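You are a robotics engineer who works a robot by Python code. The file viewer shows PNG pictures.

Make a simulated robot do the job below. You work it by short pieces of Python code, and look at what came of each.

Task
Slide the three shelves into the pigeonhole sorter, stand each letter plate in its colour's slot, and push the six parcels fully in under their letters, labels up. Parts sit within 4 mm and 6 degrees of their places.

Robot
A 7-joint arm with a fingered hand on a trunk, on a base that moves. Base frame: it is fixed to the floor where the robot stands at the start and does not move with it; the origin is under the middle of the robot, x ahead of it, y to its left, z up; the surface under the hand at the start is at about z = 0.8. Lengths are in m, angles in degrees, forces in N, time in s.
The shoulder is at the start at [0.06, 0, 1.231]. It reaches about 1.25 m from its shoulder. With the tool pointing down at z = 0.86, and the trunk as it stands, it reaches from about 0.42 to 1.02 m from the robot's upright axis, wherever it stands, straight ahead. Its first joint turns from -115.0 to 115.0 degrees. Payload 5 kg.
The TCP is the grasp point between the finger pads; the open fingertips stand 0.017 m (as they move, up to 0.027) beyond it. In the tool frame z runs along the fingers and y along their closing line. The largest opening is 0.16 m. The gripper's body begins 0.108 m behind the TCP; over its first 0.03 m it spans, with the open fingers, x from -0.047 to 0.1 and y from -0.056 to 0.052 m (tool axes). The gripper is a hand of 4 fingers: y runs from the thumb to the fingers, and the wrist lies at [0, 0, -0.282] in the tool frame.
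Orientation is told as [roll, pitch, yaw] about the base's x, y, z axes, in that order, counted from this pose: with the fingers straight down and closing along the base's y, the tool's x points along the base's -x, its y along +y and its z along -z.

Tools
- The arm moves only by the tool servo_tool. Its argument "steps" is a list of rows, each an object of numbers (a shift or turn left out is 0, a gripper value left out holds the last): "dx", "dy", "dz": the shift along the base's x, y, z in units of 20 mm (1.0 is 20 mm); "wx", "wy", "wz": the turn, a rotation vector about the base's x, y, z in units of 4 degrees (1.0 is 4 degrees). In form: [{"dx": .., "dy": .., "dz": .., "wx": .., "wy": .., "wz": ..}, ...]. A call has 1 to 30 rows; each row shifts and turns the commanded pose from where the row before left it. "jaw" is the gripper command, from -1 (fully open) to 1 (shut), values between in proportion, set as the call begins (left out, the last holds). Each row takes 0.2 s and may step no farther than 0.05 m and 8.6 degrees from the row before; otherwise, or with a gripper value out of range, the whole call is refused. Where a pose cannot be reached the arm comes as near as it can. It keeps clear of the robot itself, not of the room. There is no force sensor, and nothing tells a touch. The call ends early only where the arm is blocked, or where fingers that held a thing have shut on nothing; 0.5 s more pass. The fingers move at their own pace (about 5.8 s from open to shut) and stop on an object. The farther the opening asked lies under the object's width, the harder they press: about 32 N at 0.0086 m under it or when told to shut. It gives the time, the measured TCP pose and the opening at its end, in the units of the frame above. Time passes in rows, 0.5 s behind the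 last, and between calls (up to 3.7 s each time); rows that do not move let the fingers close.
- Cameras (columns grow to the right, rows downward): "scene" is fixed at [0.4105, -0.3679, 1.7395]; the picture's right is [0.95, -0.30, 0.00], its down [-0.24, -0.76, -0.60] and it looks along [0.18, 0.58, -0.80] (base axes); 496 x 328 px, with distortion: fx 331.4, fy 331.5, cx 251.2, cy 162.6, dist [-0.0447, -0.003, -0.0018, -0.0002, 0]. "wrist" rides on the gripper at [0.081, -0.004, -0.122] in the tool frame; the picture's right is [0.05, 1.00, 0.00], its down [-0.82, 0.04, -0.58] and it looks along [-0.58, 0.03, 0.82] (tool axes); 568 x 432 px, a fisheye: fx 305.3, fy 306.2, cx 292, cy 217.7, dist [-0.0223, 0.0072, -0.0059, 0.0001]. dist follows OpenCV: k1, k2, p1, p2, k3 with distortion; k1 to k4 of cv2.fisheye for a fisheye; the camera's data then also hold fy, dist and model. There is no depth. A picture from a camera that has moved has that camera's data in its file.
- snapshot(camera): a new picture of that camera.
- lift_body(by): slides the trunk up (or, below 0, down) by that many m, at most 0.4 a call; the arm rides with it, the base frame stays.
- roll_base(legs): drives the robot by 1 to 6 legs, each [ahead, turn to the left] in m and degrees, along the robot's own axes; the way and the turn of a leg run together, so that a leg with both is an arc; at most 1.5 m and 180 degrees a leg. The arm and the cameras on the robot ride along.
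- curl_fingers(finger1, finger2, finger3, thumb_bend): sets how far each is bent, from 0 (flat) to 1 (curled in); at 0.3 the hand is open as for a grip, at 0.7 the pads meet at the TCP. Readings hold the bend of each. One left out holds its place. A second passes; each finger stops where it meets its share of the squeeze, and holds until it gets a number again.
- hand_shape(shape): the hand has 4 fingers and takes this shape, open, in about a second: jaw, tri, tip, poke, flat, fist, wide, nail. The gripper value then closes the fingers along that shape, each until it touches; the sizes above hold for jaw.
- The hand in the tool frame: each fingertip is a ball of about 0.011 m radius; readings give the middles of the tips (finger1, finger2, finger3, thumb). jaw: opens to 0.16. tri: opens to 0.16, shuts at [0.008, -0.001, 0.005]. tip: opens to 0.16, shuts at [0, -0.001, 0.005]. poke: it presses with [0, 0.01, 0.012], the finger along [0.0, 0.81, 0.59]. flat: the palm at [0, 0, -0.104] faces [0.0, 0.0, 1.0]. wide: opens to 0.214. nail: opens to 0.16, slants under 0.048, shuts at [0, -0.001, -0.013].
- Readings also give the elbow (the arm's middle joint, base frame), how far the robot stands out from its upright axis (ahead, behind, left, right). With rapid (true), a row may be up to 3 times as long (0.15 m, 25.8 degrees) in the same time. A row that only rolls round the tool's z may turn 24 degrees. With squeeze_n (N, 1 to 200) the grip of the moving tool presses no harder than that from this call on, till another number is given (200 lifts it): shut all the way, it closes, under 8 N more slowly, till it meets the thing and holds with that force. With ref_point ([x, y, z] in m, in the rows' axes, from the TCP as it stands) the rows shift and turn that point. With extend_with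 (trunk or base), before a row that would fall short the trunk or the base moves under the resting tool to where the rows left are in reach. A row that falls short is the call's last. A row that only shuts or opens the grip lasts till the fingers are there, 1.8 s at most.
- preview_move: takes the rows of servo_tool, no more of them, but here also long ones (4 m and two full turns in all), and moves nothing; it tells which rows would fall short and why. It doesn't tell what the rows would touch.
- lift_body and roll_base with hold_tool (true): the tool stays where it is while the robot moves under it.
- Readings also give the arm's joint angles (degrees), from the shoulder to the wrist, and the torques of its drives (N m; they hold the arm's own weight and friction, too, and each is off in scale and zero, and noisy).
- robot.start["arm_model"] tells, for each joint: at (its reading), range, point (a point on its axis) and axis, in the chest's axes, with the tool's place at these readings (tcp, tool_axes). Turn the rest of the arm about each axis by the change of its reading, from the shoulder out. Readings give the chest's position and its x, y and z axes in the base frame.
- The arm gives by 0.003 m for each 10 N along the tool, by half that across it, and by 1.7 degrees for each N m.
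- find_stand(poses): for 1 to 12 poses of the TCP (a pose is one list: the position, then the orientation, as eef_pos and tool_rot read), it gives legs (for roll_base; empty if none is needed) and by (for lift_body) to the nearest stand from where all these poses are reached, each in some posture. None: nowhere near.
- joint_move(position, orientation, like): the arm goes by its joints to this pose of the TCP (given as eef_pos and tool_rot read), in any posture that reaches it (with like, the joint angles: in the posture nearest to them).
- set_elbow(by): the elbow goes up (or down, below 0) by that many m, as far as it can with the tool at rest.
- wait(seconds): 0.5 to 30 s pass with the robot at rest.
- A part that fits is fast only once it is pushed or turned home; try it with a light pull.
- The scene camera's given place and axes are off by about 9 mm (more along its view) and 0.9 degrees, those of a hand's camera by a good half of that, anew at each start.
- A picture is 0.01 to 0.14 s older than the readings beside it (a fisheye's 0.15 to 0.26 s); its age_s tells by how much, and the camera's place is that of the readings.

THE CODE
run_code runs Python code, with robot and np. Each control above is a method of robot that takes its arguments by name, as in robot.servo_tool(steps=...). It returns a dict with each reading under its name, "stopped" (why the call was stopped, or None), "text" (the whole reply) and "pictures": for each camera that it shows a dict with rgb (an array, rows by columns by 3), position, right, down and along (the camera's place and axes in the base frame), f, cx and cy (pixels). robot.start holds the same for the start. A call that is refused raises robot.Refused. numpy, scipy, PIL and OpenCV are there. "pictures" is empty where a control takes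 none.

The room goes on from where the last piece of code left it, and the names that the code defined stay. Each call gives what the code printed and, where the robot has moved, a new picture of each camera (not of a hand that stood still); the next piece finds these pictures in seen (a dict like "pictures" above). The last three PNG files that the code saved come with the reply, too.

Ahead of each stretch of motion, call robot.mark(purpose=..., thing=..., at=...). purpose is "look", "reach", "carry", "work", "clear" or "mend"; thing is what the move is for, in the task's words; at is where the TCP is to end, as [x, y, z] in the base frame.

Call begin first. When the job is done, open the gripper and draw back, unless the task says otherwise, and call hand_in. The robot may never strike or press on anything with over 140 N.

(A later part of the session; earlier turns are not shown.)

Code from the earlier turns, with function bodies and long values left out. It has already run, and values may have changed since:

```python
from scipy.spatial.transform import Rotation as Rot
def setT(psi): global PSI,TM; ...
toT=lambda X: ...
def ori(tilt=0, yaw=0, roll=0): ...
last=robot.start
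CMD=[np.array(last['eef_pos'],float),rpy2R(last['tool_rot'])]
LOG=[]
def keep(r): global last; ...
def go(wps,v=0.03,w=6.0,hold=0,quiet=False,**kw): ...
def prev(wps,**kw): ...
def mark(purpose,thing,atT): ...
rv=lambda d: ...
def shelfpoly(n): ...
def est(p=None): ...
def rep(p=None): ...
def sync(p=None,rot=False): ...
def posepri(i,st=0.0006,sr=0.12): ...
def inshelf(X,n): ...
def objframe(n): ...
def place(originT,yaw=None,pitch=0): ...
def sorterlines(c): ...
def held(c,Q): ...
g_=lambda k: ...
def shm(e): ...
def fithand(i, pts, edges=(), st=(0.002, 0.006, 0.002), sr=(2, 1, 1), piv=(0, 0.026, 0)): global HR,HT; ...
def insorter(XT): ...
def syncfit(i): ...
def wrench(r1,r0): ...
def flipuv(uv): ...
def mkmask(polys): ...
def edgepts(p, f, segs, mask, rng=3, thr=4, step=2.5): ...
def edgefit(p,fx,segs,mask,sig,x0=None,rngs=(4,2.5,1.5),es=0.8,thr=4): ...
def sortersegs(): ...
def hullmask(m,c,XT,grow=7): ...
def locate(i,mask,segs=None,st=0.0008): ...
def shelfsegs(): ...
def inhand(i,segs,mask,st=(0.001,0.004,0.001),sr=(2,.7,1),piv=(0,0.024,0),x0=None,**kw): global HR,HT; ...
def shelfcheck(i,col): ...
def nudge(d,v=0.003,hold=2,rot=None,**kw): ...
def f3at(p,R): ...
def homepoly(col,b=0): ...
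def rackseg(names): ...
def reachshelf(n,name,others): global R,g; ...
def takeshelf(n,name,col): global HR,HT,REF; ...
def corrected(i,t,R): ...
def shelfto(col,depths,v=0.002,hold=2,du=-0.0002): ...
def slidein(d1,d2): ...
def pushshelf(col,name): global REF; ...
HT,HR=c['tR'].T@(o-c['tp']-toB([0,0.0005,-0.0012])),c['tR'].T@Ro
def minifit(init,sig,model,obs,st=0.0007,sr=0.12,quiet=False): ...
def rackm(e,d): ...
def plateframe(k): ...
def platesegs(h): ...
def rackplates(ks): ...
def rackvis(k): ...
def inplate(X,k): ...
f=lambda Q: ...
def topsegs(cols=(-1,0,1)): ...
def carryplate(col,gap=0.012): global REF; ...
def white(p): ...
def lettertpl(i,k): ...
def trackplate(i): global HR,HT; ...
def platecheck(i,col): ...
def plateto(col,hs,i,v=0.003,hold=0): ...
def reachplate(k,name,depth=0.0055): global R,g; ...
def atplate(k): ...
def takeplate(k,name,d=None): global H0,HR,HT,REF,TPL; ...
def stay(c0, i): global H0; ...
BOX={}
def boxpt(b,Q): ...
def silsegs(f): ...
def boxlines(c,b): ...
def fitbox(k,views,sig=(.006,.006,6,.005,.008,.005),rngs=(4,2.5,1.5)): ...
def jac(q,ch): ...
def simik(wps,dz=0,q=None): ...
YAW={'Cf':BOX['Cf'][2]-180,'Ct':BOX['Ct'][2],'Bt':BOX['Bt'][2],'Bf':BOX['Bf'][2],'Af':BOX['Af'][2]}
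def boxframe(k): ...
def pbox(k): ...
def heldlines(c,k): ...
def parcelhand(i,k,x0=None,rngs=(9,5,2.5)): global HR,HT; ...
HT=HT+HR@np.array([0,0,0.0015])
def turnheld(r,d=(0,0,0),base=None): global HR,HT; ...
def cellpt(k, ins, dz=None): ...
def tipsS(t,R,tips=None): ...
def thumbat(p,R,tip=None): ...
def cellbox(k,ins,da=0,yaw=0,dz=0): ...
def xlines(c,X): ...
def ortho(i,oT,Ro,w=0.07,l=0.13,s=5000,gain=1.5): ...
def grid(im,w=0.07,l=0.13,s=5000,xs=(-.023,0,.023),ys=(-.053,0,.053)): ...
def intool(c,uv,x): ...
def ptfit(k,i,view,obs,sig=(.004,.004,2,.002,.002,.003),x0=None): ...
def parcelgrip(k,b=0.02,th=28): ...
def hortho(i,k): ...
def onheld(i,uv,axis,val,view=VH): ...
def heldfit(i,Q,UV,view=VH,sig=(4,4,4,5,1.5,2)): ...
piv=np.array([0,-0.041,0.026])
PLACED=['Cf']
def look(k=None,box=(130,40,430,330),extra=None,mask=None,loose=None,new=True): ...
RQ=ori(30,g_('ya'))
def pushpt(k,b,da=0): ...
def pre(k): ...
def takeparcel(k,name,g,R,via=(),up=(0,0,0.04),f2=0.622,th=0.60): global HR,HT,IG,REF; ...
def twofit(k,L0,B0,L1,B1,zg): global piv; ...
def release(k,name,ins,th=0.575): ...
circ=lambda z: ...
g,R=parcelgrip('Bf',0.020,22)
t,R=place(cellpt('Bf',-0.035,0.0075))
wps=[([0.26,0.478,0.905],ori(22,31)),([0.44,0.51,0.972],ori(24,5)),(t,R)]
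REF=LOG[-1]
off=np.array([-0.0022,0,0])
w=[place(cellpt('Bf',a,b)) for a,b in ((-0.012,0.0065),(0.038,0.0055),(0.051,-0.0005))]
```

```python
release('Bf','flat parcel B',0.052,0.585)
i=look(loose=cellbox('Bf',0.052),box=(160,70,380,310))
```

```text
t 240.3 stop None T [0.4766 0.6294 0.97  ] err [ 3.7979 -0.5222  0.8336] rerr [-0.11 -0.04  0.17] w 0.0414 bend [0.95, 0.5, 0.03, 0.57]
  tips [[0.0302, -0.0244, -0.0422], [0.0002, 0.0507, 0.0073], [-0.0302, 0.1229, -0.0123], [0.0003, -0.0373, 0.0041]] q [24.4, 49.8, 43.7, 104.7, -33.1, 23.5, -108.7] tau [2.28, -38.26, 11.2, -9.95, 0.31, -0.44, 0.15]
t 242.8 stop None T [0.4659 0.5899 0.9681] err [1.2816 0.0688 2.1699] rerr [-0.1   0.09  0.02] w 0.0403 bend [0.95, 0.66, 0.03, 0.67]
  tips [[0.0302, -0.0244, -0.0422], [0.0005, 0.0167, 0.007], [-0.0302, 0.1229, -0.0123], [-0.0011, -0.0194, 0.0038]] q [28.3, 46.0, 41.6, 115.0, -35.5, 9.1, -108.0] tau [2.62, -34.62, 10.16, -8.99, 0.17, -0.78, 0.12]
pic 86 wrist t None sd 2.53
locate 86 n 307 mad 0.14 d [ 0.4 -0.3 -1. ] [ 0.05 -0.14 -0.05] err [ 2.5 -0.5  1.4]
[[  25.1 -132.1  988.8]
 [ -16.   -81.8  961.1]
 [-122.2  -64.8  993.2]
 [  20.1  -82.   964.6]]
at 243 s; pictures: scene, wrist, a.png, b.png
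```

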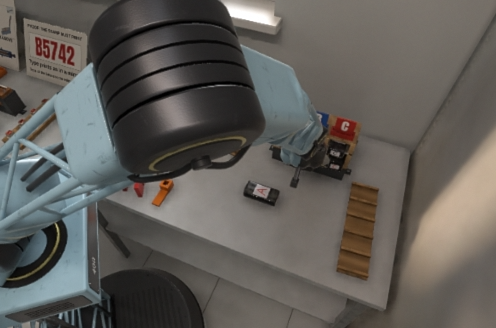

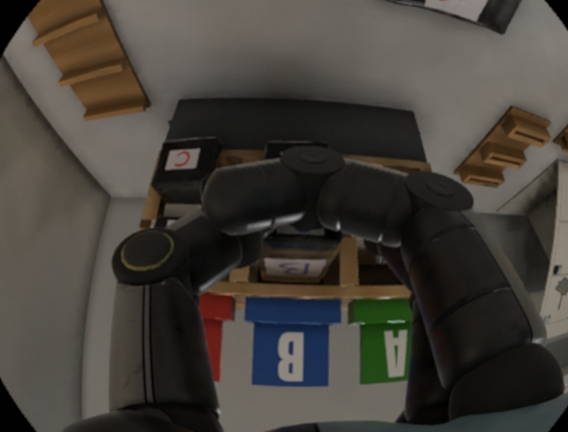

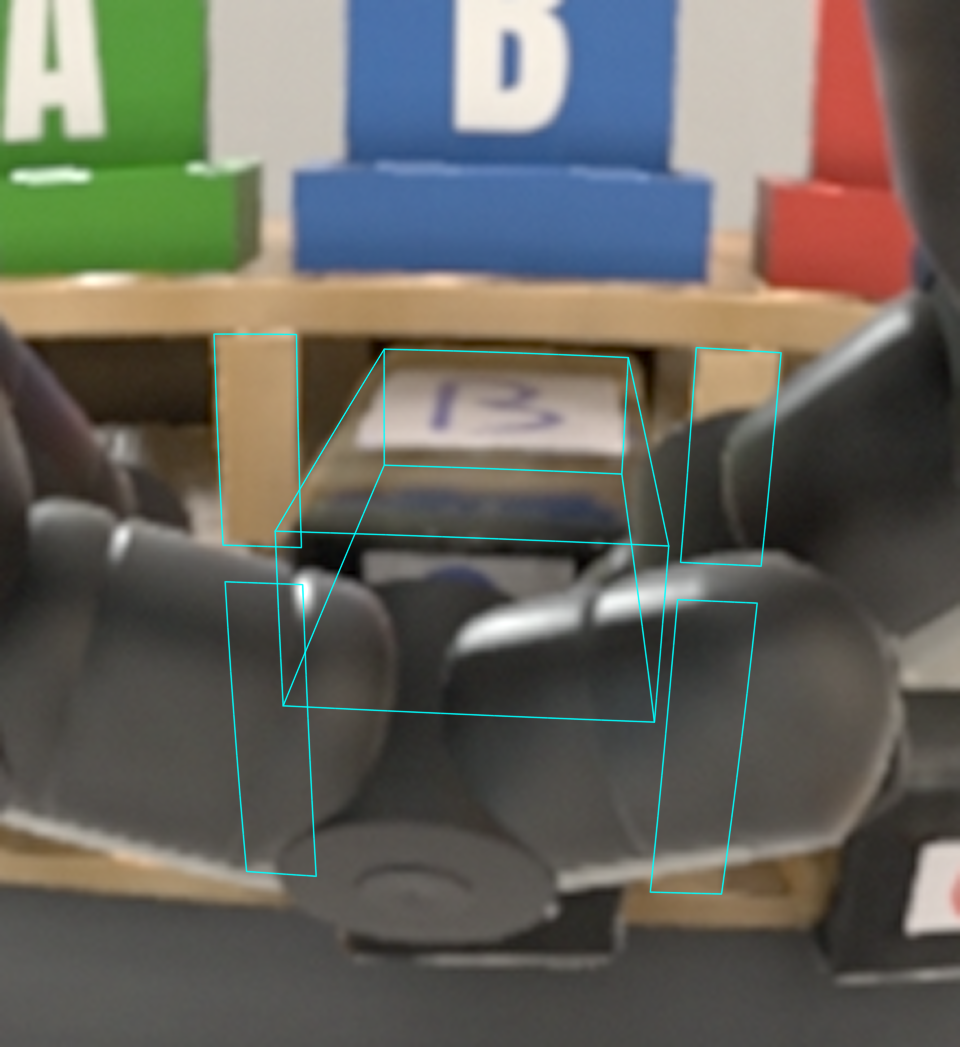

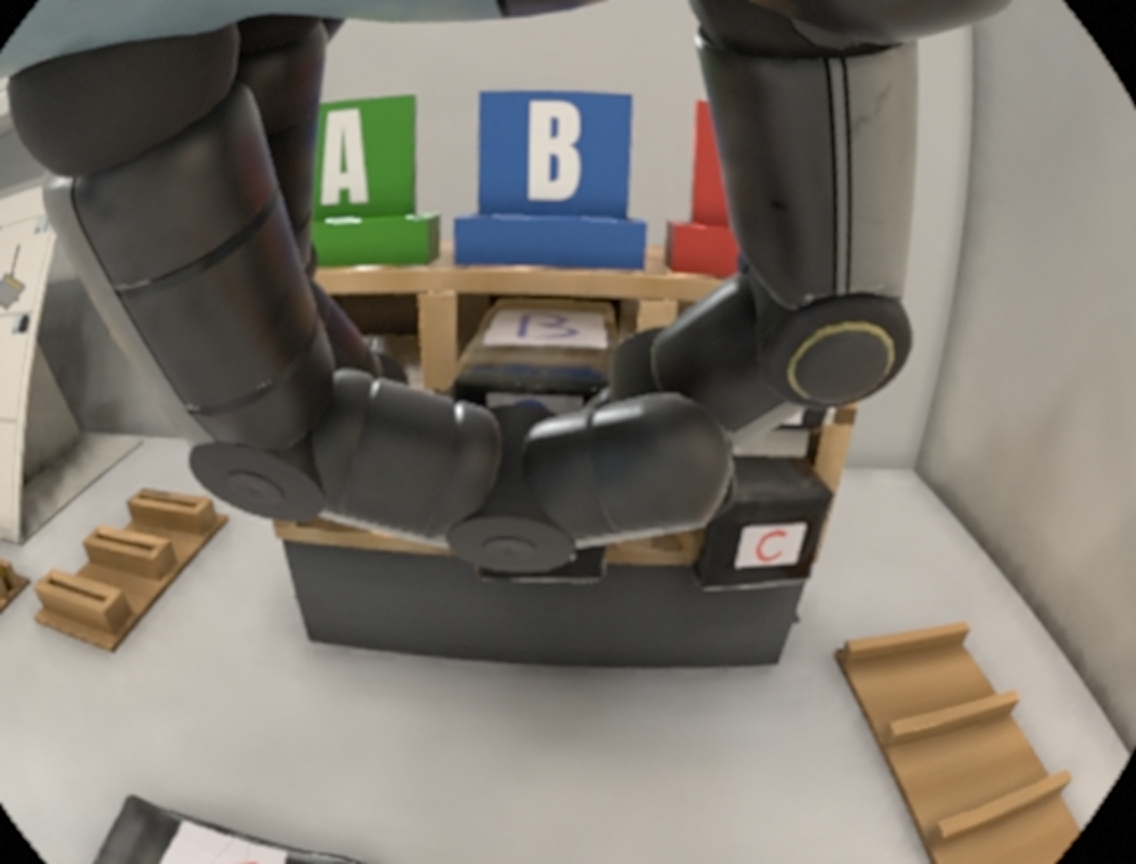

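```python
mark('work','flat parcel B',pushpt('Bf',-0.036));REF=LOG[-1]
go([(pushpt('Bf',-0.074,-0.002)-[0,0,0.0015],RQ),(pushpt('Bf',-0.0355,-0.0015)-[0,0,0.001],RQ)],v=0.007,hold=1);print(wrench(LOG[-1],REF))
i=look(loose=cellbox('Bf',0.085),box=(160,70,380,310))
g,R=parcelgrip('Af',0.02,22);g[2]-=0.003;print(g)
s=toT(CMD[0])
wps=[(s+[0,-0.035,0],RQ),([0.42,0.53,0.945],ori(27,-20)),(g+[0.012,-0.008,0.06],ori(22,-80)),(g+[0,0,0.035],R),(g,R)]
prev(wps)
simik([(str(j),a,b) for j,(a,b) in enumerate(wps)])
for a,b in wps: print(tipsS(a,b)[2])
```

```text
t 244.6 stop None T [0.466  0.6293 0.9661] err [ 1.6581 -7.097   1.1699] rerr [-0.5   0.26 -0.28] w 0.0398 bend [0.95, 0.67, 0.03, 0.67]
  tips [[0.0302, -0.0244, -0.0422], [0.0003, 0.0166, 0.0058], [-0.0302, 0.1229, -0.0123], [-0.0005, -0.0179, 0.0042]] q [23.2, 47.5, 40.0, 110.3, -35.0, 11.1, -105.8] tau [-3.29, -37.33, 15.68, -14.4, 0.19, -3.85, -0.1]
[ 0.7 12.3  1.4]
pic 87 wrist t None sd 1.45
locate 87 n 389 mad 0.14 d [ 0.3 -0.1 -0.1] [ 0.14 -0.1   0.22] err [ 2.1 -6.7  0.6]
[[  24.7  -91.7  987.1]
 [ -16.4  -41.9  960.4]
 [-122.5  -24.3  991.7]
 [  18.2  -42.1  962. ]]
[0.3258 0.5175 0.8237]
every row is in reach
fingertips at the last pose, as now bent (base frame): [[0.533, 0.197, 0.854], [0.595, 0.2, 0.82], [0.677, 0.27, 0.849], [0.572, 0.174, 0.822]]
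   0 [  26.   46.   41.  114.  -36.    9. -107.]
   1 [  3.  35.  14. 128. -22.  -8. -92.]
   2 [-54.  45. -30. 128.  38.   1. -65.]
   3 [-60.  51. -34. 125.  44.   6. -58.]
   4 [-56.  53. -30. 124.  45.   3. -58.]
[-125.   -52.8  990.7]
[-154.6  -81.   969.7]
[-126.6  -38.7  906.4]
[-118.8  -32.6  881.4]
[-118.8  -32.6  846.4]
at 245 s; pictures: scene, wrist, a.png, b.png
```

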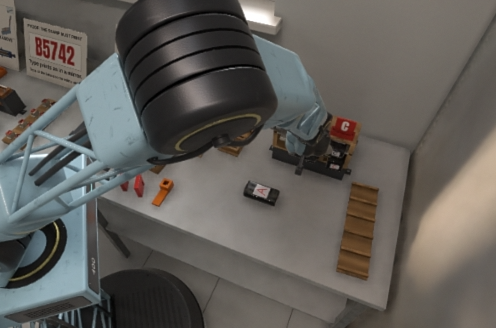

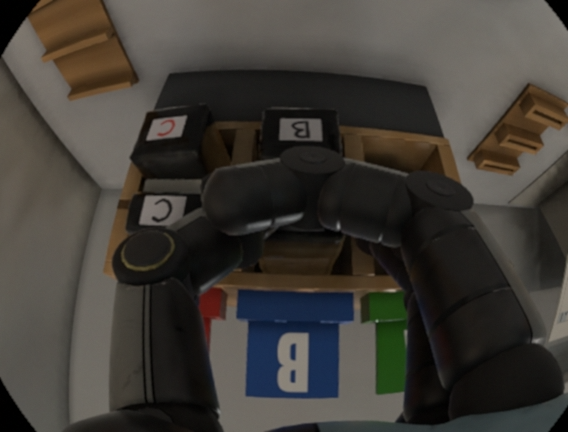

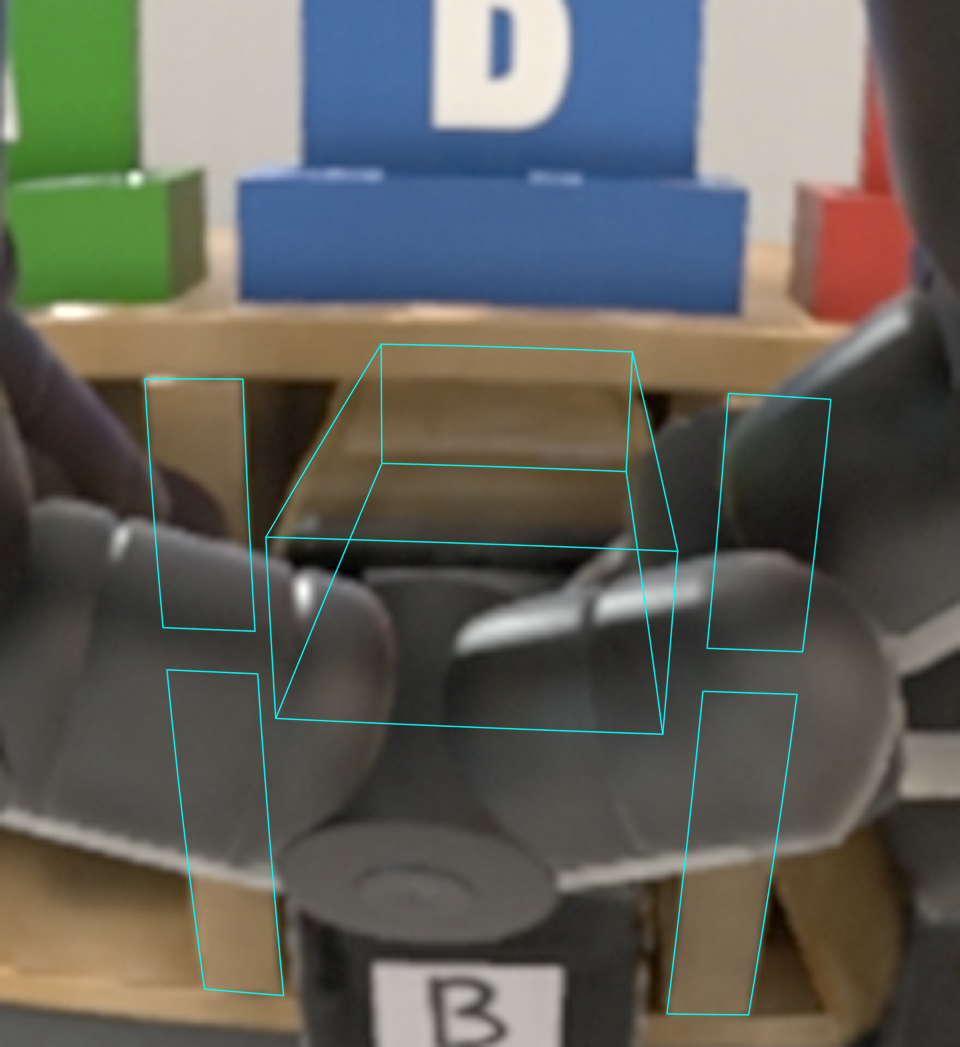

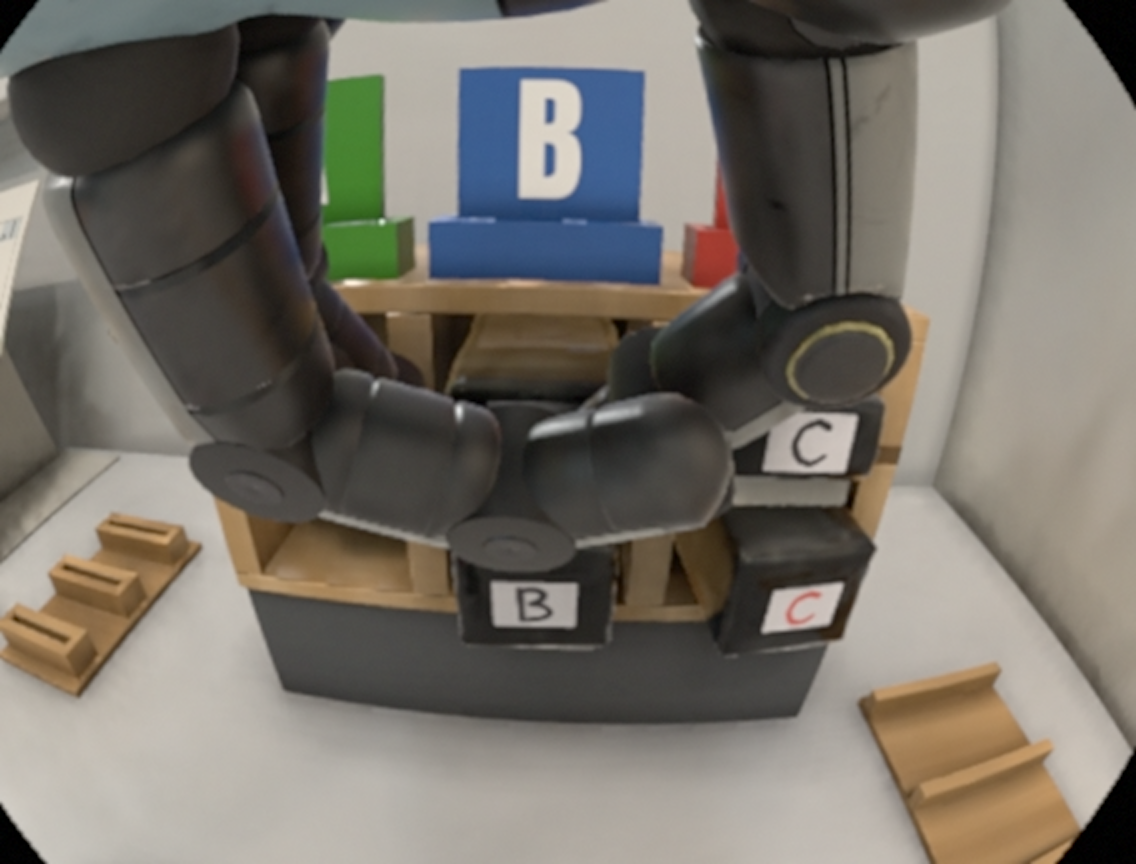

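```python
PLACED.append('Bf')
g,R=parcelgrip('Af',0.021,17);g[2]-=0.003
wps=[(s+[0,-0.035,0],ori(27,0)),([0.42,0.535,0.945],ori(18,-20)),(g+[0.012,-0.008,0.06],ori(17,-80)),(g+[0,0,0.035],R),(g,R)]
simik([(str(j),a,b) for j,(a,b) in enumerate(wps)])
mark('clear','flat parcel B',s+[0,-0.035,0])
go([wps[0]],v=0.02,quiet=True)
mark('reach','flat parcel A',g)
keep(robot.curl_fingers(finger2=0.52,thumb_bend=0.52))
go(wps[1:4],hold=2)
i=pre('Af')
```

```text
0 [  24.   46.   39.  113.  -35.   12. -106.]
   1 [  4.  36.  17. 122. -27.   7. -85.]
   2 [-45.  42. -23. 126.   9.   5. -40.]
   3 [-49.  46. -25. 124.  15.   7. -33.]
   4 [-47.  50. -23. 123.  15.   4. -33.]
t 250.5 stop None T [0.3287 0.5183 0.8613] err [1.4504 0.7645 2.46  ] rerr [ 0.29  0.1  -0.14] w 0.045 bend [0.95, 0.52, 0.03, 0.52]
  tips [[0.0302, -0.0244, -0.0422], [-0.0002, 0.0458, 0.0076], [-0.0302, 0.1229, -0.0123], [0.0001, -0.0488, 0.0039]] q [-48.4, 45.7, -24.4, 124.1, 11.3, 7.0, -30.4] tau [2.8, -34.1, -4.06, -5.63, 0.02, -0.09, 0.05]
pic 88 wrist t None sd 2.08
at 251 s; pictures: scene, wrist, a.png, b.png
```

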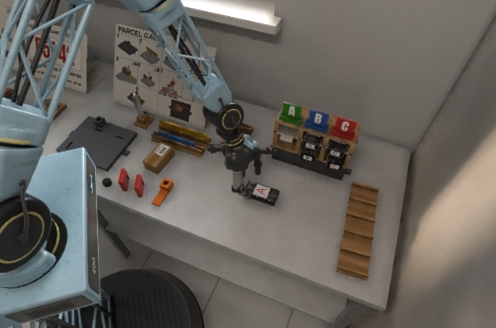

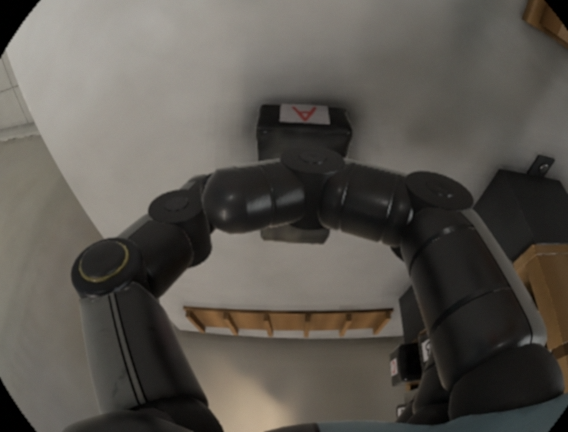

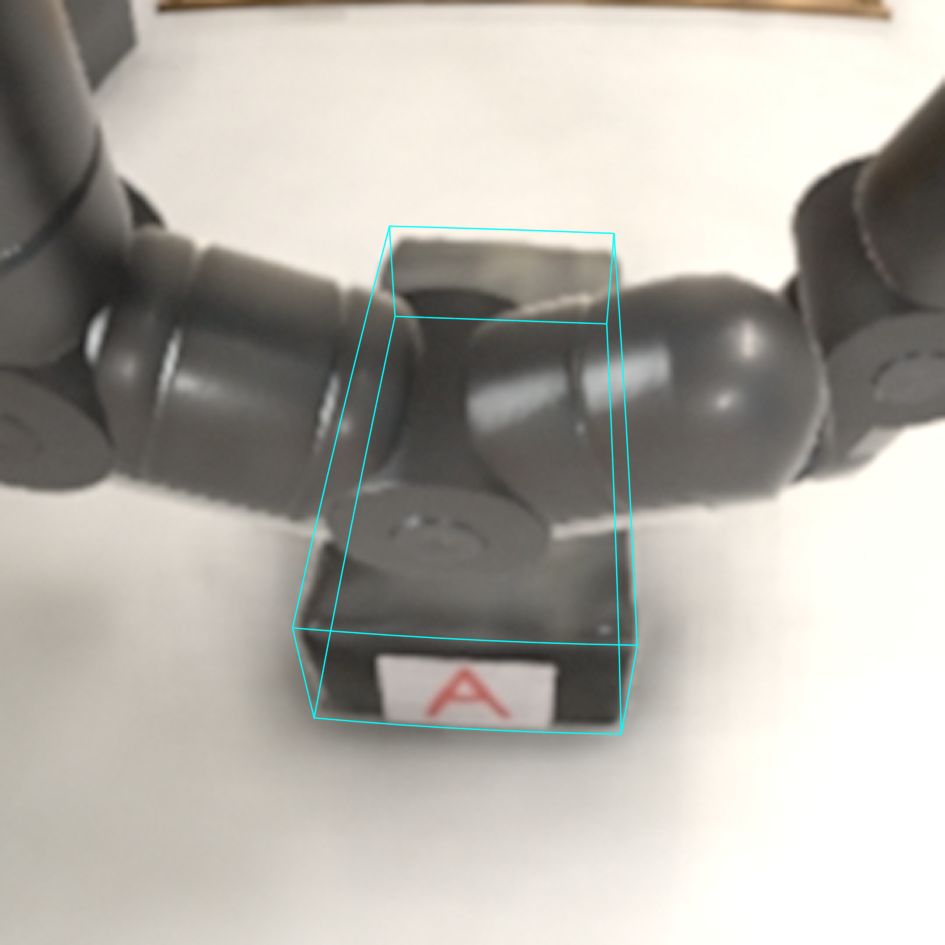

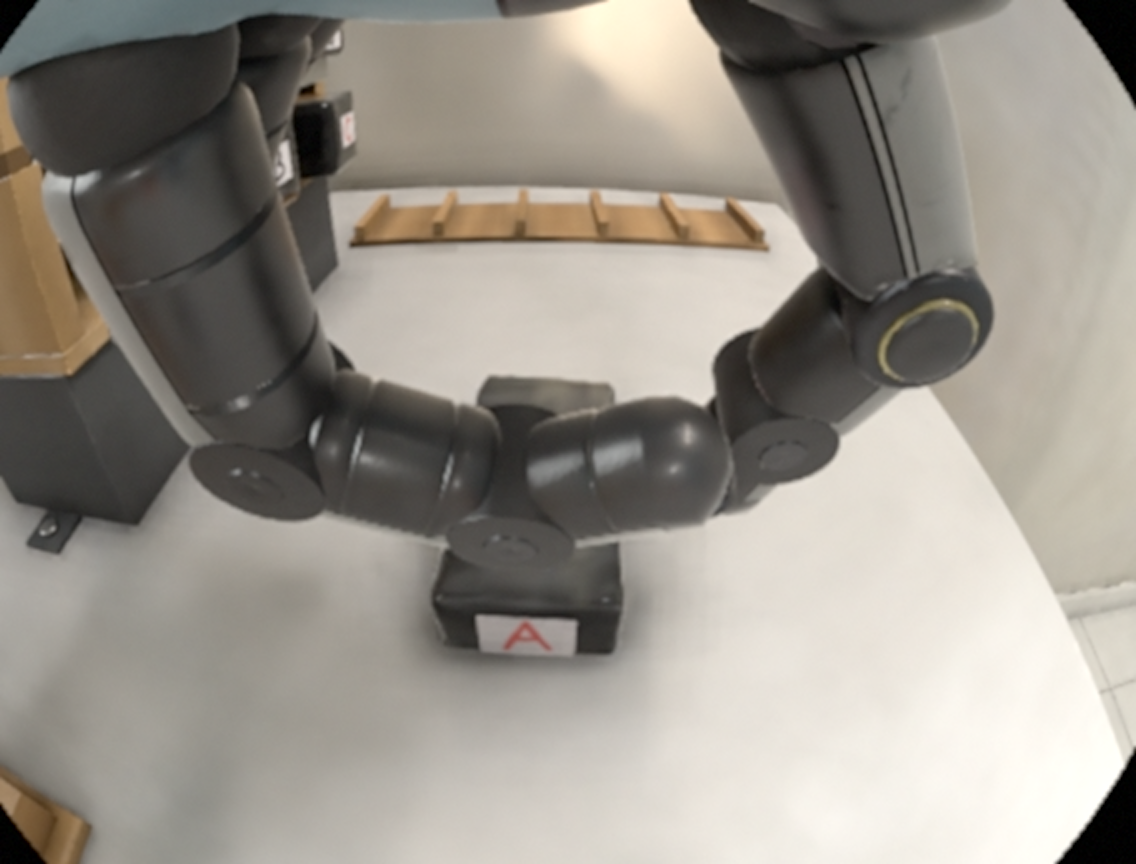

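```python
g[2]-=0.0008
takeparcel('Af','flat parcel A',g,R,up=[0,-0.004,0.042])
```

```text
t 251.7 stop None T [0.3305 0.5174 0.8249] err [ 3.2172 -0.1063  1.86  ] rerr [ 0.19  0.1  -0.07] w 0.045 bend [0.95, 0.52, 0.03, 0.52]
  tips [[0.0302, -0.0244, -0.0422], [-0.0002, 0.0458, 0.0076], [-0.0302, 0.1229, -0.0123], [0.0001, -0.0488, 0.0039]] q [-46.5, 49.8, -22.1, 122.9, 11.6, 3.8, -30.0] tau [3.02, -35.99, -4.07, -4.95, -0.04, -0.08, 0.03]
t 253.0 stop None T [0.3301 0.5169 0.8254] err [ 2.8843 -0.6441  2.36  ] rerr [ 0.38  0.11 -0.11] w 0.0401 bend [0.95, 0.54, 0.03, 0.61]
  tips [[0.0302, -0.0244, -0.0422], [-0.0001, 0.0416, 0.0085], [-0.0302, 0.1229, -0.0123], [0.0, -0.0294, 0.0037]] q [-46.4, 49.6, -22.0, 123.1, 11.6, 3.6, -30.0] tau [2.25, -34.38, -2.9, -5.03, 0.1, -0.23, 0.13]
pic 89 wrist t None sd 3.21
t 254.3 stop None T [0.3283 0.5142 0.8672] err [1.0787 0.6802 2.16  ] rerr [ 0.28  0.2  -0.04] w 0.0394 bend [0.95, 0.53, 0.03, 0.61]
  tips [[0.0302, -0.0244, -0.0422], [-0.0002, 0.0439, 0.0091], [-0.0302, 0.1229, -0.0123], [-0.0002, -0.028, 0.0034]] q [-48.1, 45.0, -24.3, 124.7, 10.5, 7.0, -30.1] tau [2.03, -33.55, -4.82, -6.06, 0.08, 0.01, 0.11]
pic 90 wrist t None sd 2.61
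at 254 s; pictures: scene, wrist, a.png, b.png, c.png
```

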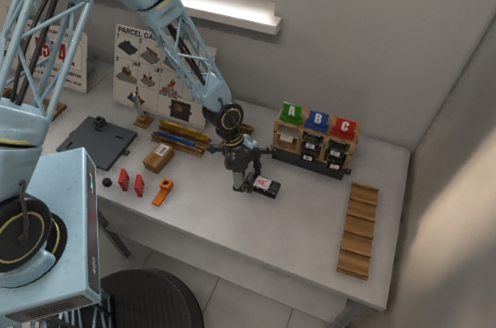

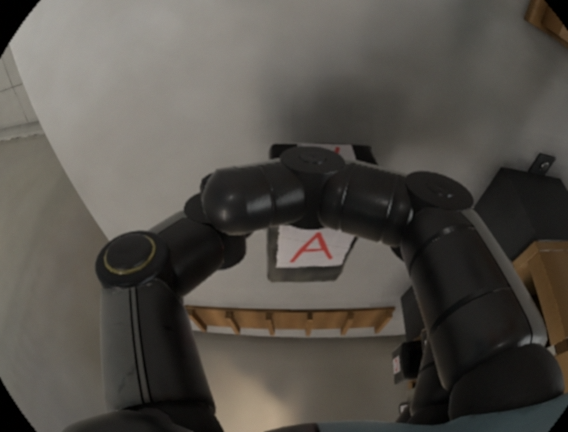

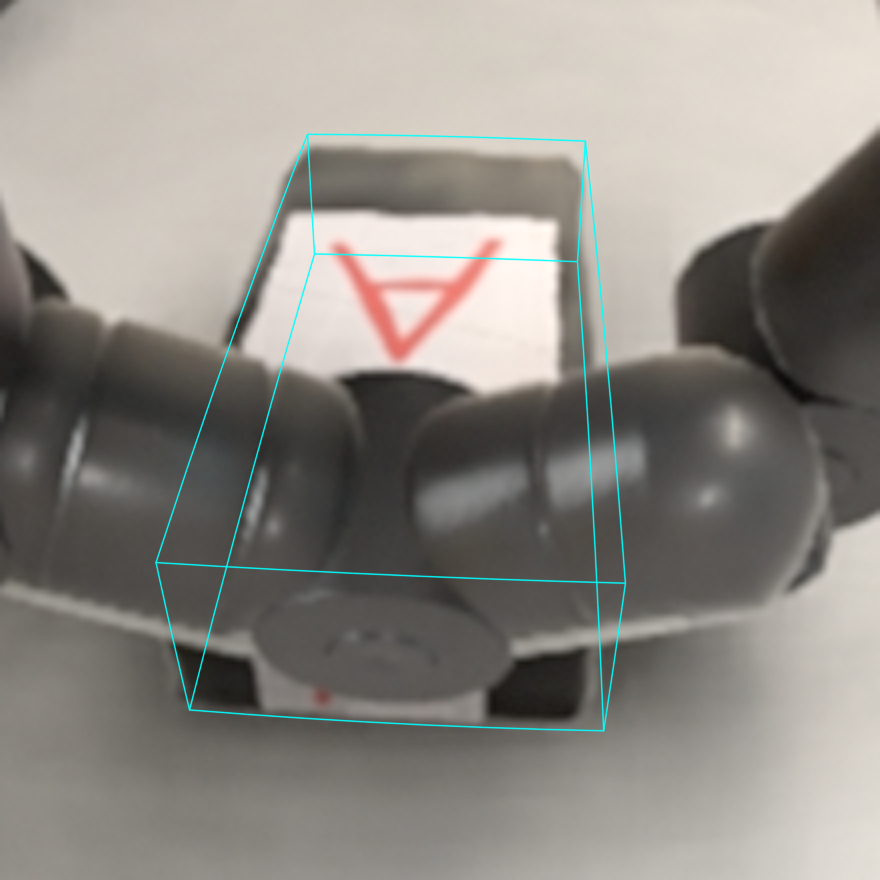

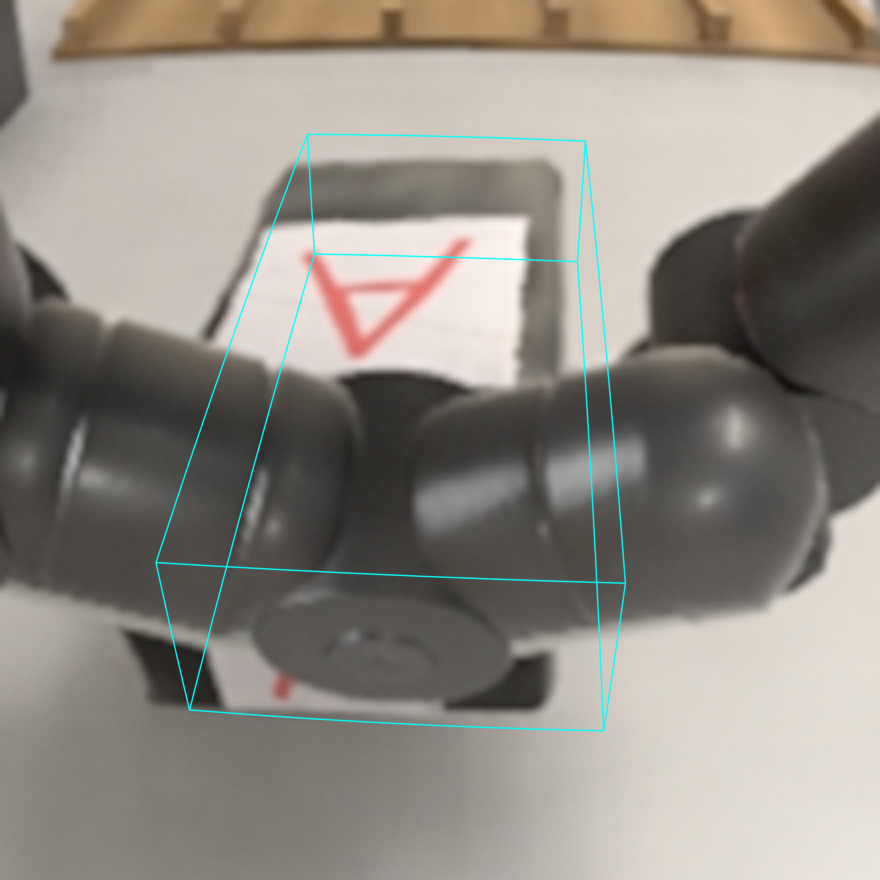

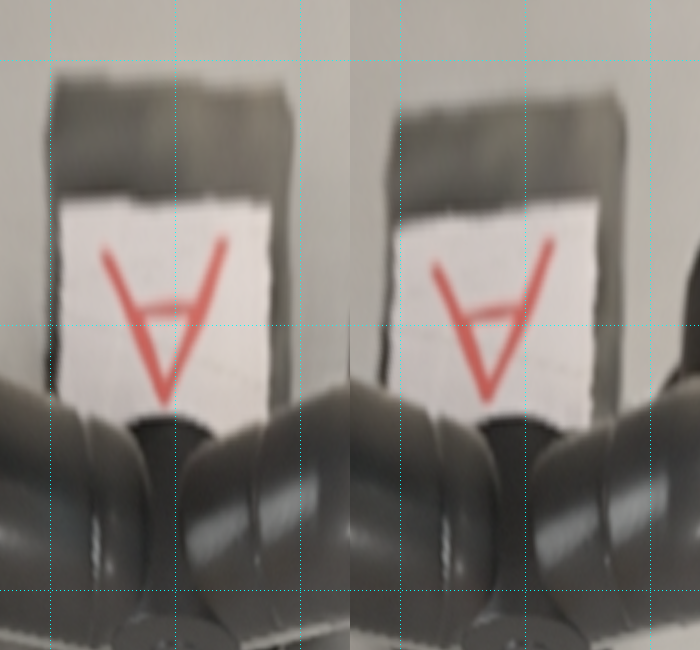

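```python
def twofit(k,L0,B0,L1,B1,zg,nl=4):
    global piv
    piv=np.array([0,-0.038,zg]);sc=np.array([BOX[k][3]/2,BOX[k][4]/2,BOX[k][5]])
    rb=[(-sc[0]+.001,-sc[1]+.0005,0.0005),(sc[0]-.001,-sc[1]+.0005,0.0005)]
    LB=[(-.021,.0245,sc[2]),(.021,.0245,sc[2]),(.021,-.0245,sc[2]),(-.021,-.0245,sc[2])]
    heldfit(IG,rb+rb+LB[:nl],B0+B0+L0[:nl],sig=(.4,1,2,3,3,.5))
    Q=[onheld(IG,uv,2,sc[2]) for uv in L0];print((np.array(Q)*1000).round(1).T)
    heldfit(IG+1,Q+rb,L1+B1)
    tp=np.array(last['fingertips']);print('tips in parcel',((tp[[1,3]]-HT)@HR*1000).round(1))
twofit('Af',[(289,211),(557,220),(400,359)],[(183,704),(580,719)],[(265,226),(529,216),(358,355)],[(149,703),(547,711)],0.016,2)
t,R=place(cellpt('Af',-0.035,0.0075));print(t,np.degrees(Rot.from_matrix(TM.T@R@ori(17).T@TM).as_rotvec()))
print(tipsS(*place(cellpt('Af',0.048,0.001))))
wps=[([0.332,0.508,0.895],ori(17,-82)),([0.37,0.515,0.968],ori(18,-25)),(t,R)]
for a,b in wps: print(tipsS(a,b)[2])
prev(wps);go(wps,hold=2)
i=look('Af')
```

```text
x [-0.1 -0.3  0.1 -1.9  0.3  0. ] res [-0.1  0.4 -0.1 -0.5 -0.1  0.4 -0.1 -0.5 -0.2 -0.4  0.6  0.6]
[[-21.2  21.4   0.1]
 [ 25.   23.7 -15.8]
 [ 25.   25.   25. ]]
x [-2.2 -4.6 -1.3 -5.1 -0.7  1.5] res [ 0.1  0.2 -0.  -0.2 -0.3 -0.1 -0.1 -0.1  0.3  0.2]
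tips in parcel [[-35.  -30.5  17.4]
 [ 37.1 -30.9  16.1]]
[0.3959 0.551  0.9768] [2.141  5.3913 1.4963]
[[ -42.9  -81.6  997.8]
 [-115.4  -37.5  965.9]
 [-191.6  -17.7 1003.3]
 [ -43.3  -37.9  964.6]]
[-126.2  -40.1  915.6]
[-197.3  -83.2  989. ]
[-191.6 -100.7 1009.8]
every row is in reach
fingertips at the last pose, as now bent (base frame): [[0.652, 0.119, 1.006], [0.624, 0.199, 0.975], [0.578, 0.262, 1.013], [0.68, 0.153, 0.973]]
t 258.2 stop None T [0.3972 0.5513 0.9786] err [1.3094 0.358  1.7651] rerr [-0.13  0.31 -0.33] w 0.0394 bend [0.95, 0.53, 0.03, 0.62]
  tips [[0.0302, -0.0244, -0.0422], [-0.0002, 0.0439, 0.0091], [-0.0302, 0.1229, -0.0123], [-0.0002, -0.0271, 0.0028]] q [25.1, 40.8, 41.5, 118.4, -24.9, 20.2, -111.3] tau [2.57, -31.39, 9.21, -9.15, 0.45, -0.41, 0.15]
pic 91 wrist t None sd 2.71
locate 91 n 195 mad 0.13 d [ 1.  -1.4 -0.1] [-0.11 -0.21  0.05] err [ 2.5 -1.2  0.9]
[[-103.  -102.9 -102.5 -102.4  -53.   -52.9  -52.5  -52.4]
 [-146.1 -146.   -36.1  -36.  -146.3 -146.2  -36.3  -36.2]
 [ 956.   981.   955.7  980.7  955.9  980.9  955.6  980.6]]
[[ -40.5 -165.8 1005.3]
 [-112.8 -121.5  973.4]
 [-188.9 -101.3 1010.8]
 [ -41.6 -122.4  972.6]]
at 258 s; pictures: scene, wrist, a.png, b.png
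```

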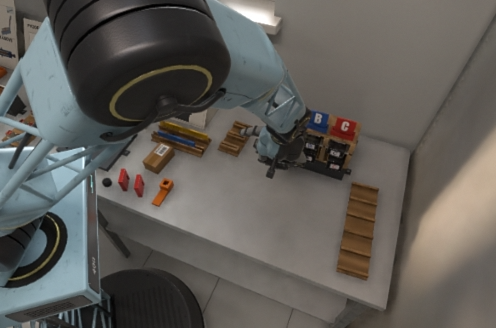

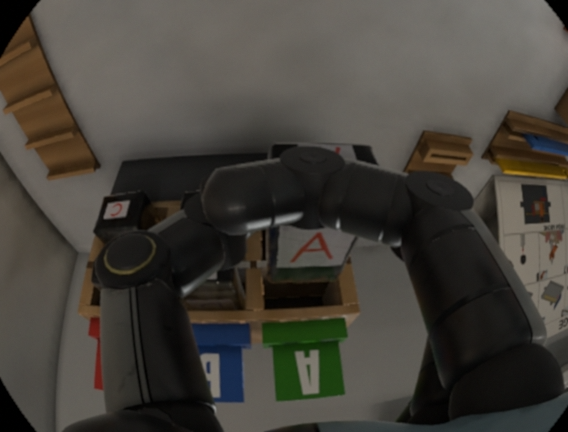

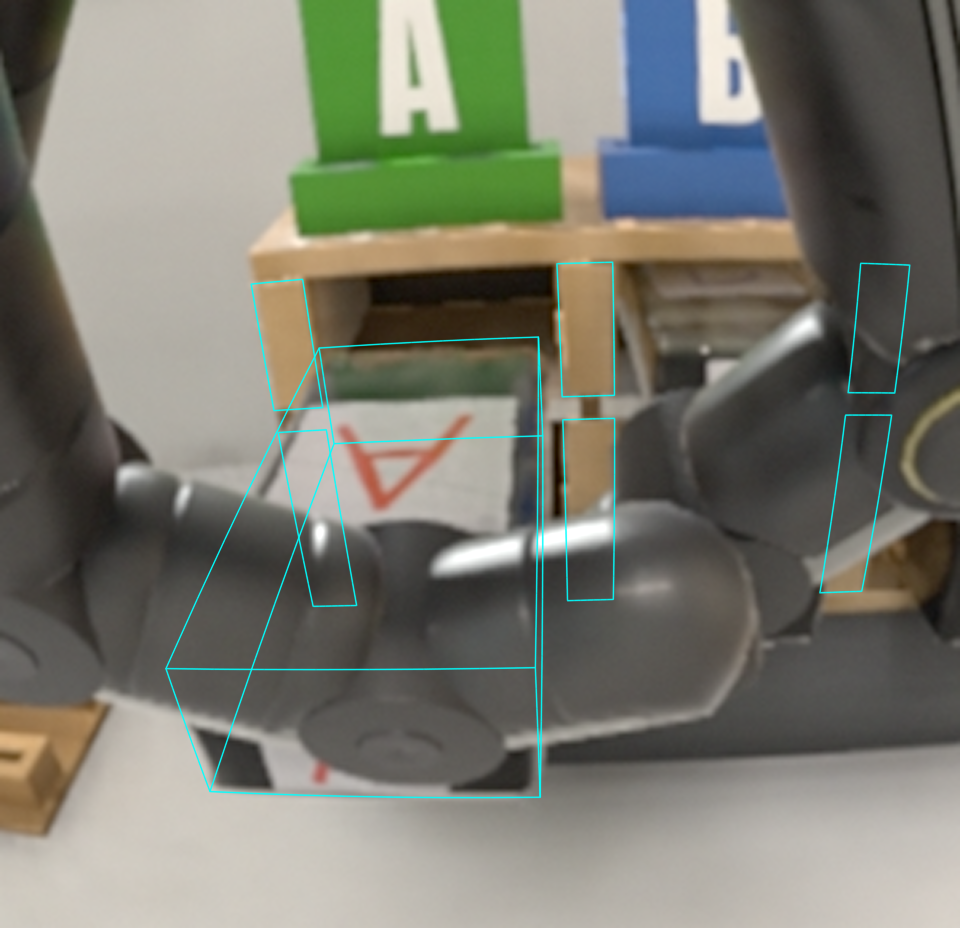

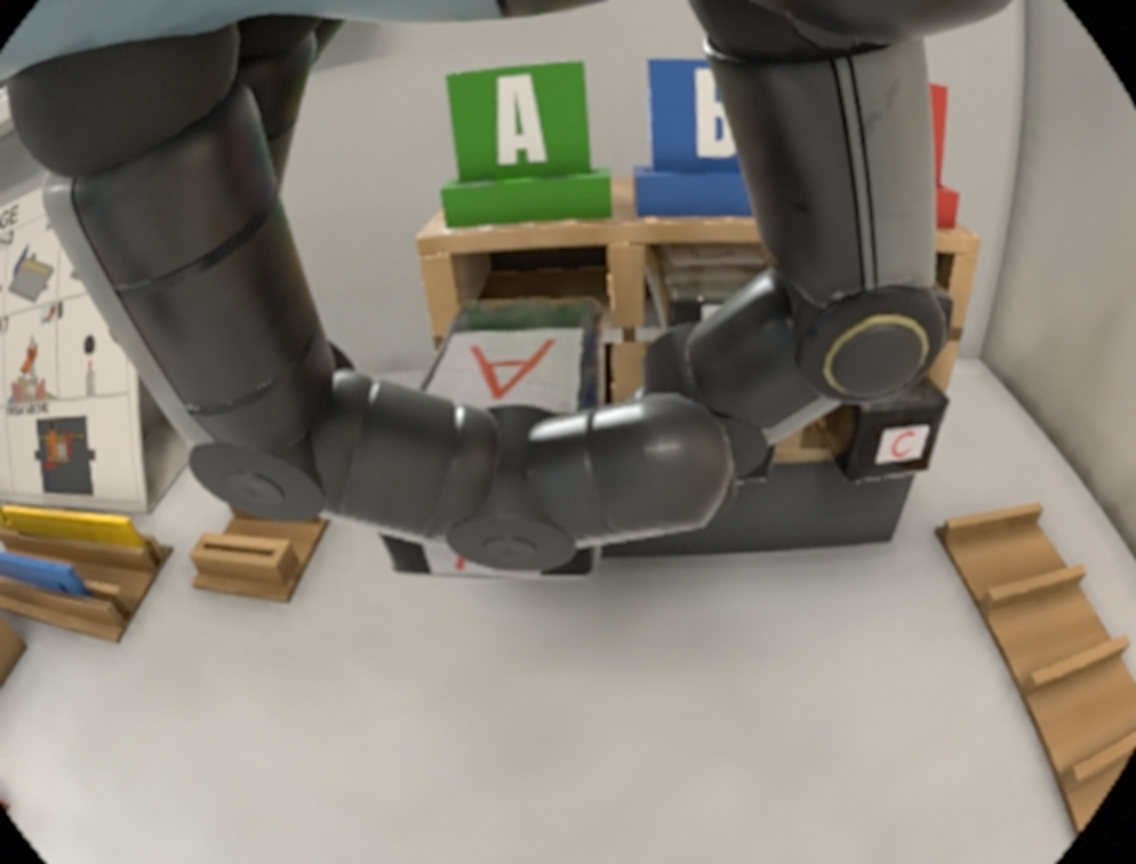

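```python
REF=LOG[-1]
off=np.array([-0.0015,0,0])
w=[place(cellpt('Af',a,b)) for a,b in ((-0.012,0.0065),(0.036,0.0055),(0.049,-0.0007))]
go([(t+off,R) for t,R in w],v=0.012,hold=2);print(wrench(LOG[-1],REF))
i=look('Af')
```

```text
t 260.4 stop None T [0.3953 0.6356 0.9711] err [1.524  0.6728 2.4651] rerr [-0.23  0.21 -0.06] w 0.0393 bend [0.95, 0.53, 0.03, 0.62]
  tips [[0.0302, -0.0244, -0.0422], [-0.0002, 0.0439, 0.0091], [-0.0302, 0.1229, -0.0123], [-0.0002, -0.0271, 0.0028]] q [15.9, 45.0, 38.8, 108.6, -25.5, 23.8, -107.2] tau [2.22, -36.04, 9.33, -9.71, 0.19, -0.29, 0.1]
[ 0.4 -2.5  5.9]
pic 92 wrist t None sd 0.8
locate 92 n 296 mad 0.2 d [ 0.6 -0.3  0.5] [-0.26  0.18  0.02] err [2.  0.3 3.3]
[[-105.  -104.9 -104.8 -104.7  -55.   -54.9  -54.8  -54.7]
 [ -60.8  -60.6   49.2   49.4  -60.9  -60.7   49.1   49.3]
 [ 950.4  975.4  949.5  974.5  950.3  975.3  949.3  974.3]]
[[ -42.4  -80.   999.7]
 [-114.9  -36.1  967.7]
 [-191.   -15.9 1005.1]
 [ -43.6  -36.8  966.8]]
at 260 s; pictures: scene, wrist, a.png, b.png
```

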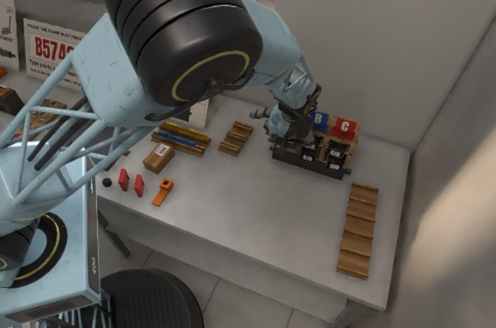

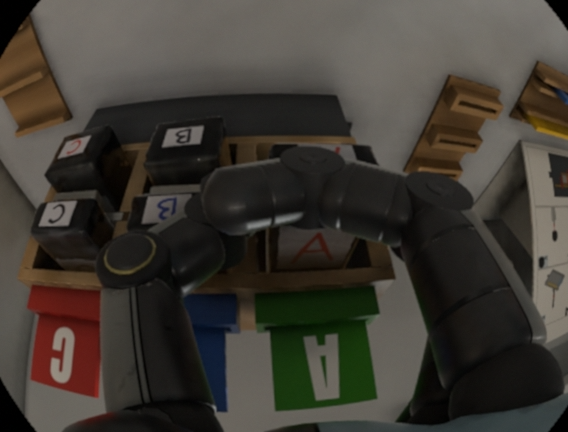

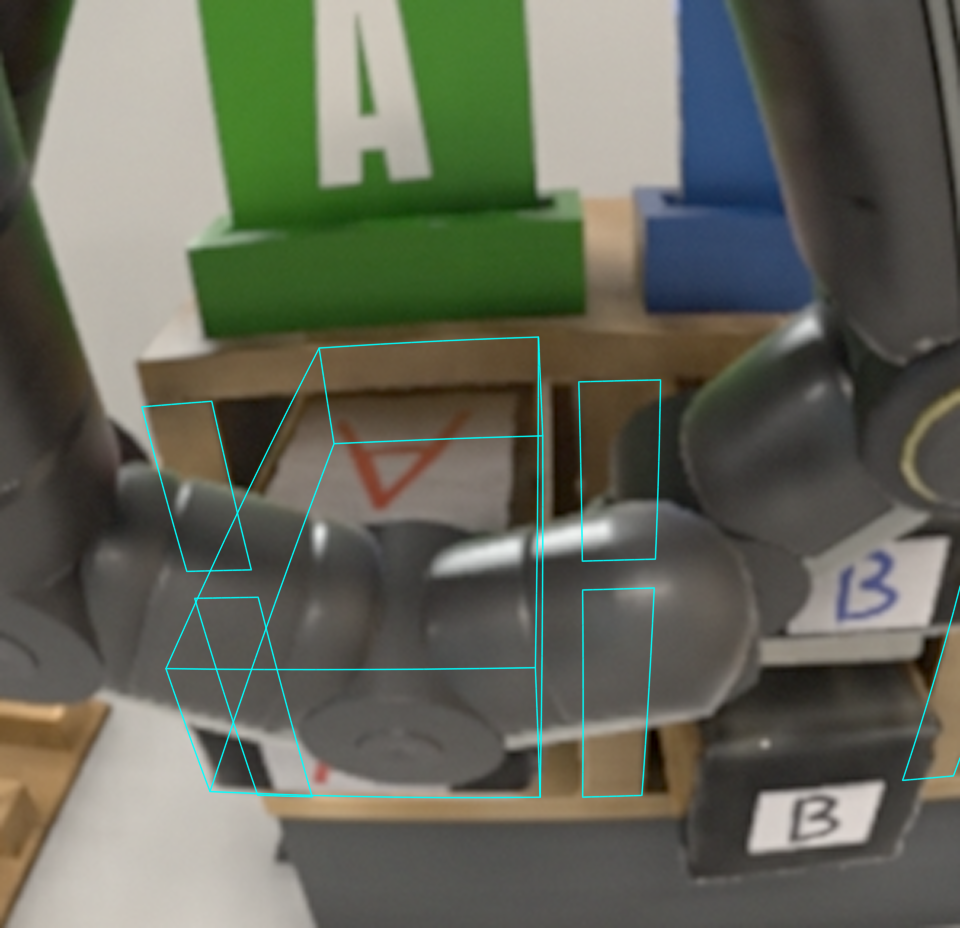

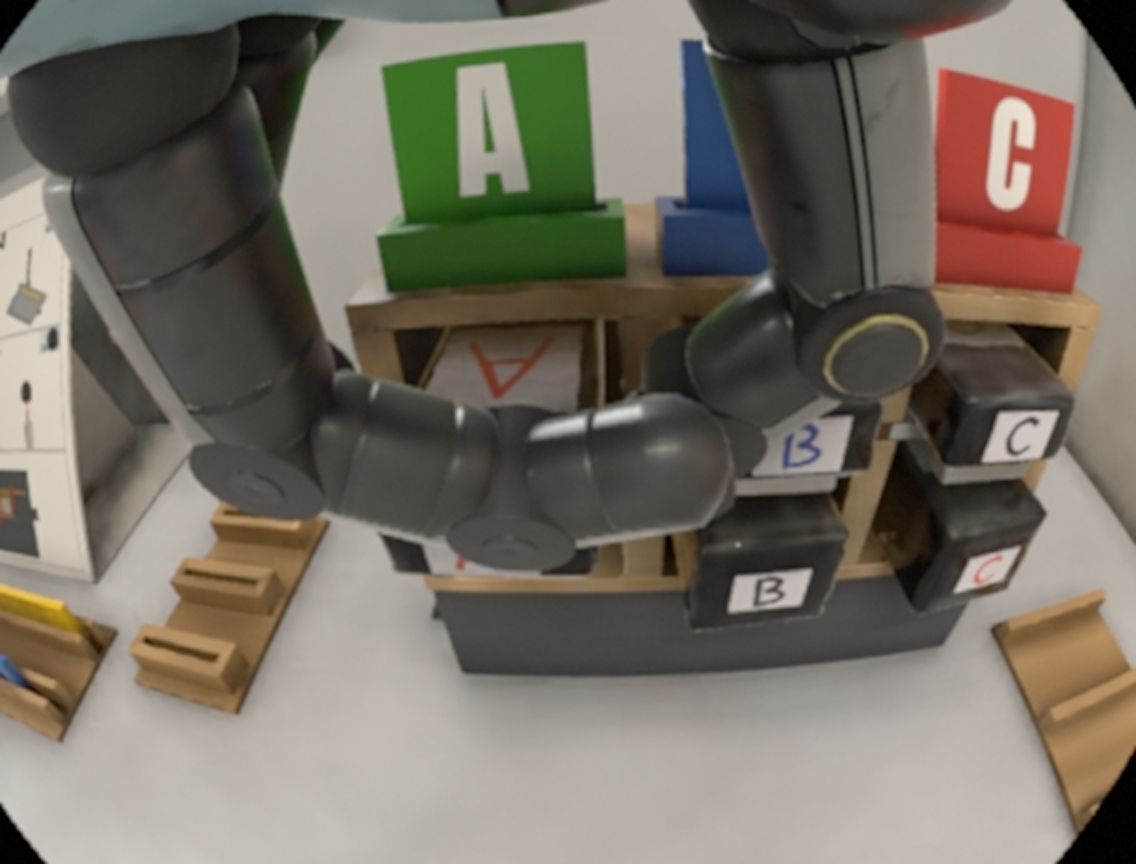

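```python
release('Af','flat parcel A',0.049,0.594)
i=look(loose=cellbox('Af',0.050),box=(160,70,380,310))
```

```text
t 261.6 stop None T [0.3965 0.6355 0.971 ] err [2.6507 0.5703 2.3651] rerr [-0.23  0.21 -0.06] w 0.0399 bend [0.95, 0.51, 0.03, 0.6]
  tips [[0.0302, -0.0244, -0.0422], [0.0001, 0.0493, 0.0073], [-0.0302, 0.1229, -0.0123], [0.0002, -0.0312, 0.0039]] q [15.8, 45.0, 38.7, 108.7, -25.5, 23.6, -107.2] tau [2.51, -35.18, 10.08, -9.58, 0.39, -0.18, 0.16]
t 264.2 stop None T [0.3852 0.5866 0.9681] err [0.8546 0.2961 2.1699] rerr [-0.3   0.43  0.12] w 0.0402 bend [0.95, 0.67, 0.03, 0.67]
  tips [[0.0302, -0.0244, -0.0422], [-0.0004, 0.0171, 0.0057], [-0.0302, 0.1229, -0.0123], [0.0001, -0.0184, 0.0041]] q [18.6, 39.7, 34.8, 123.1, -28.8, 1.1, -106.6] tau [2.09, -32.11, 7.5, -8.0, 0.24, -0.71, 0.18]
pic 93 wrist t None sd 3.21
locate 93 n 243 mad 0.15 d [ 0.1  0.4 -0.9] [ 0.1  -0.15  0.04] err [1.4 1.  1.3]
[[ -56.1 -133.5  988.6]
 [ -97.9  -83.2  962.6]
 [-203.6  -66.6  993.8]
 [ -62.4  -84.3  963.5]]
at 264 s; pictures: scene, wrist, a.png, b.png
```

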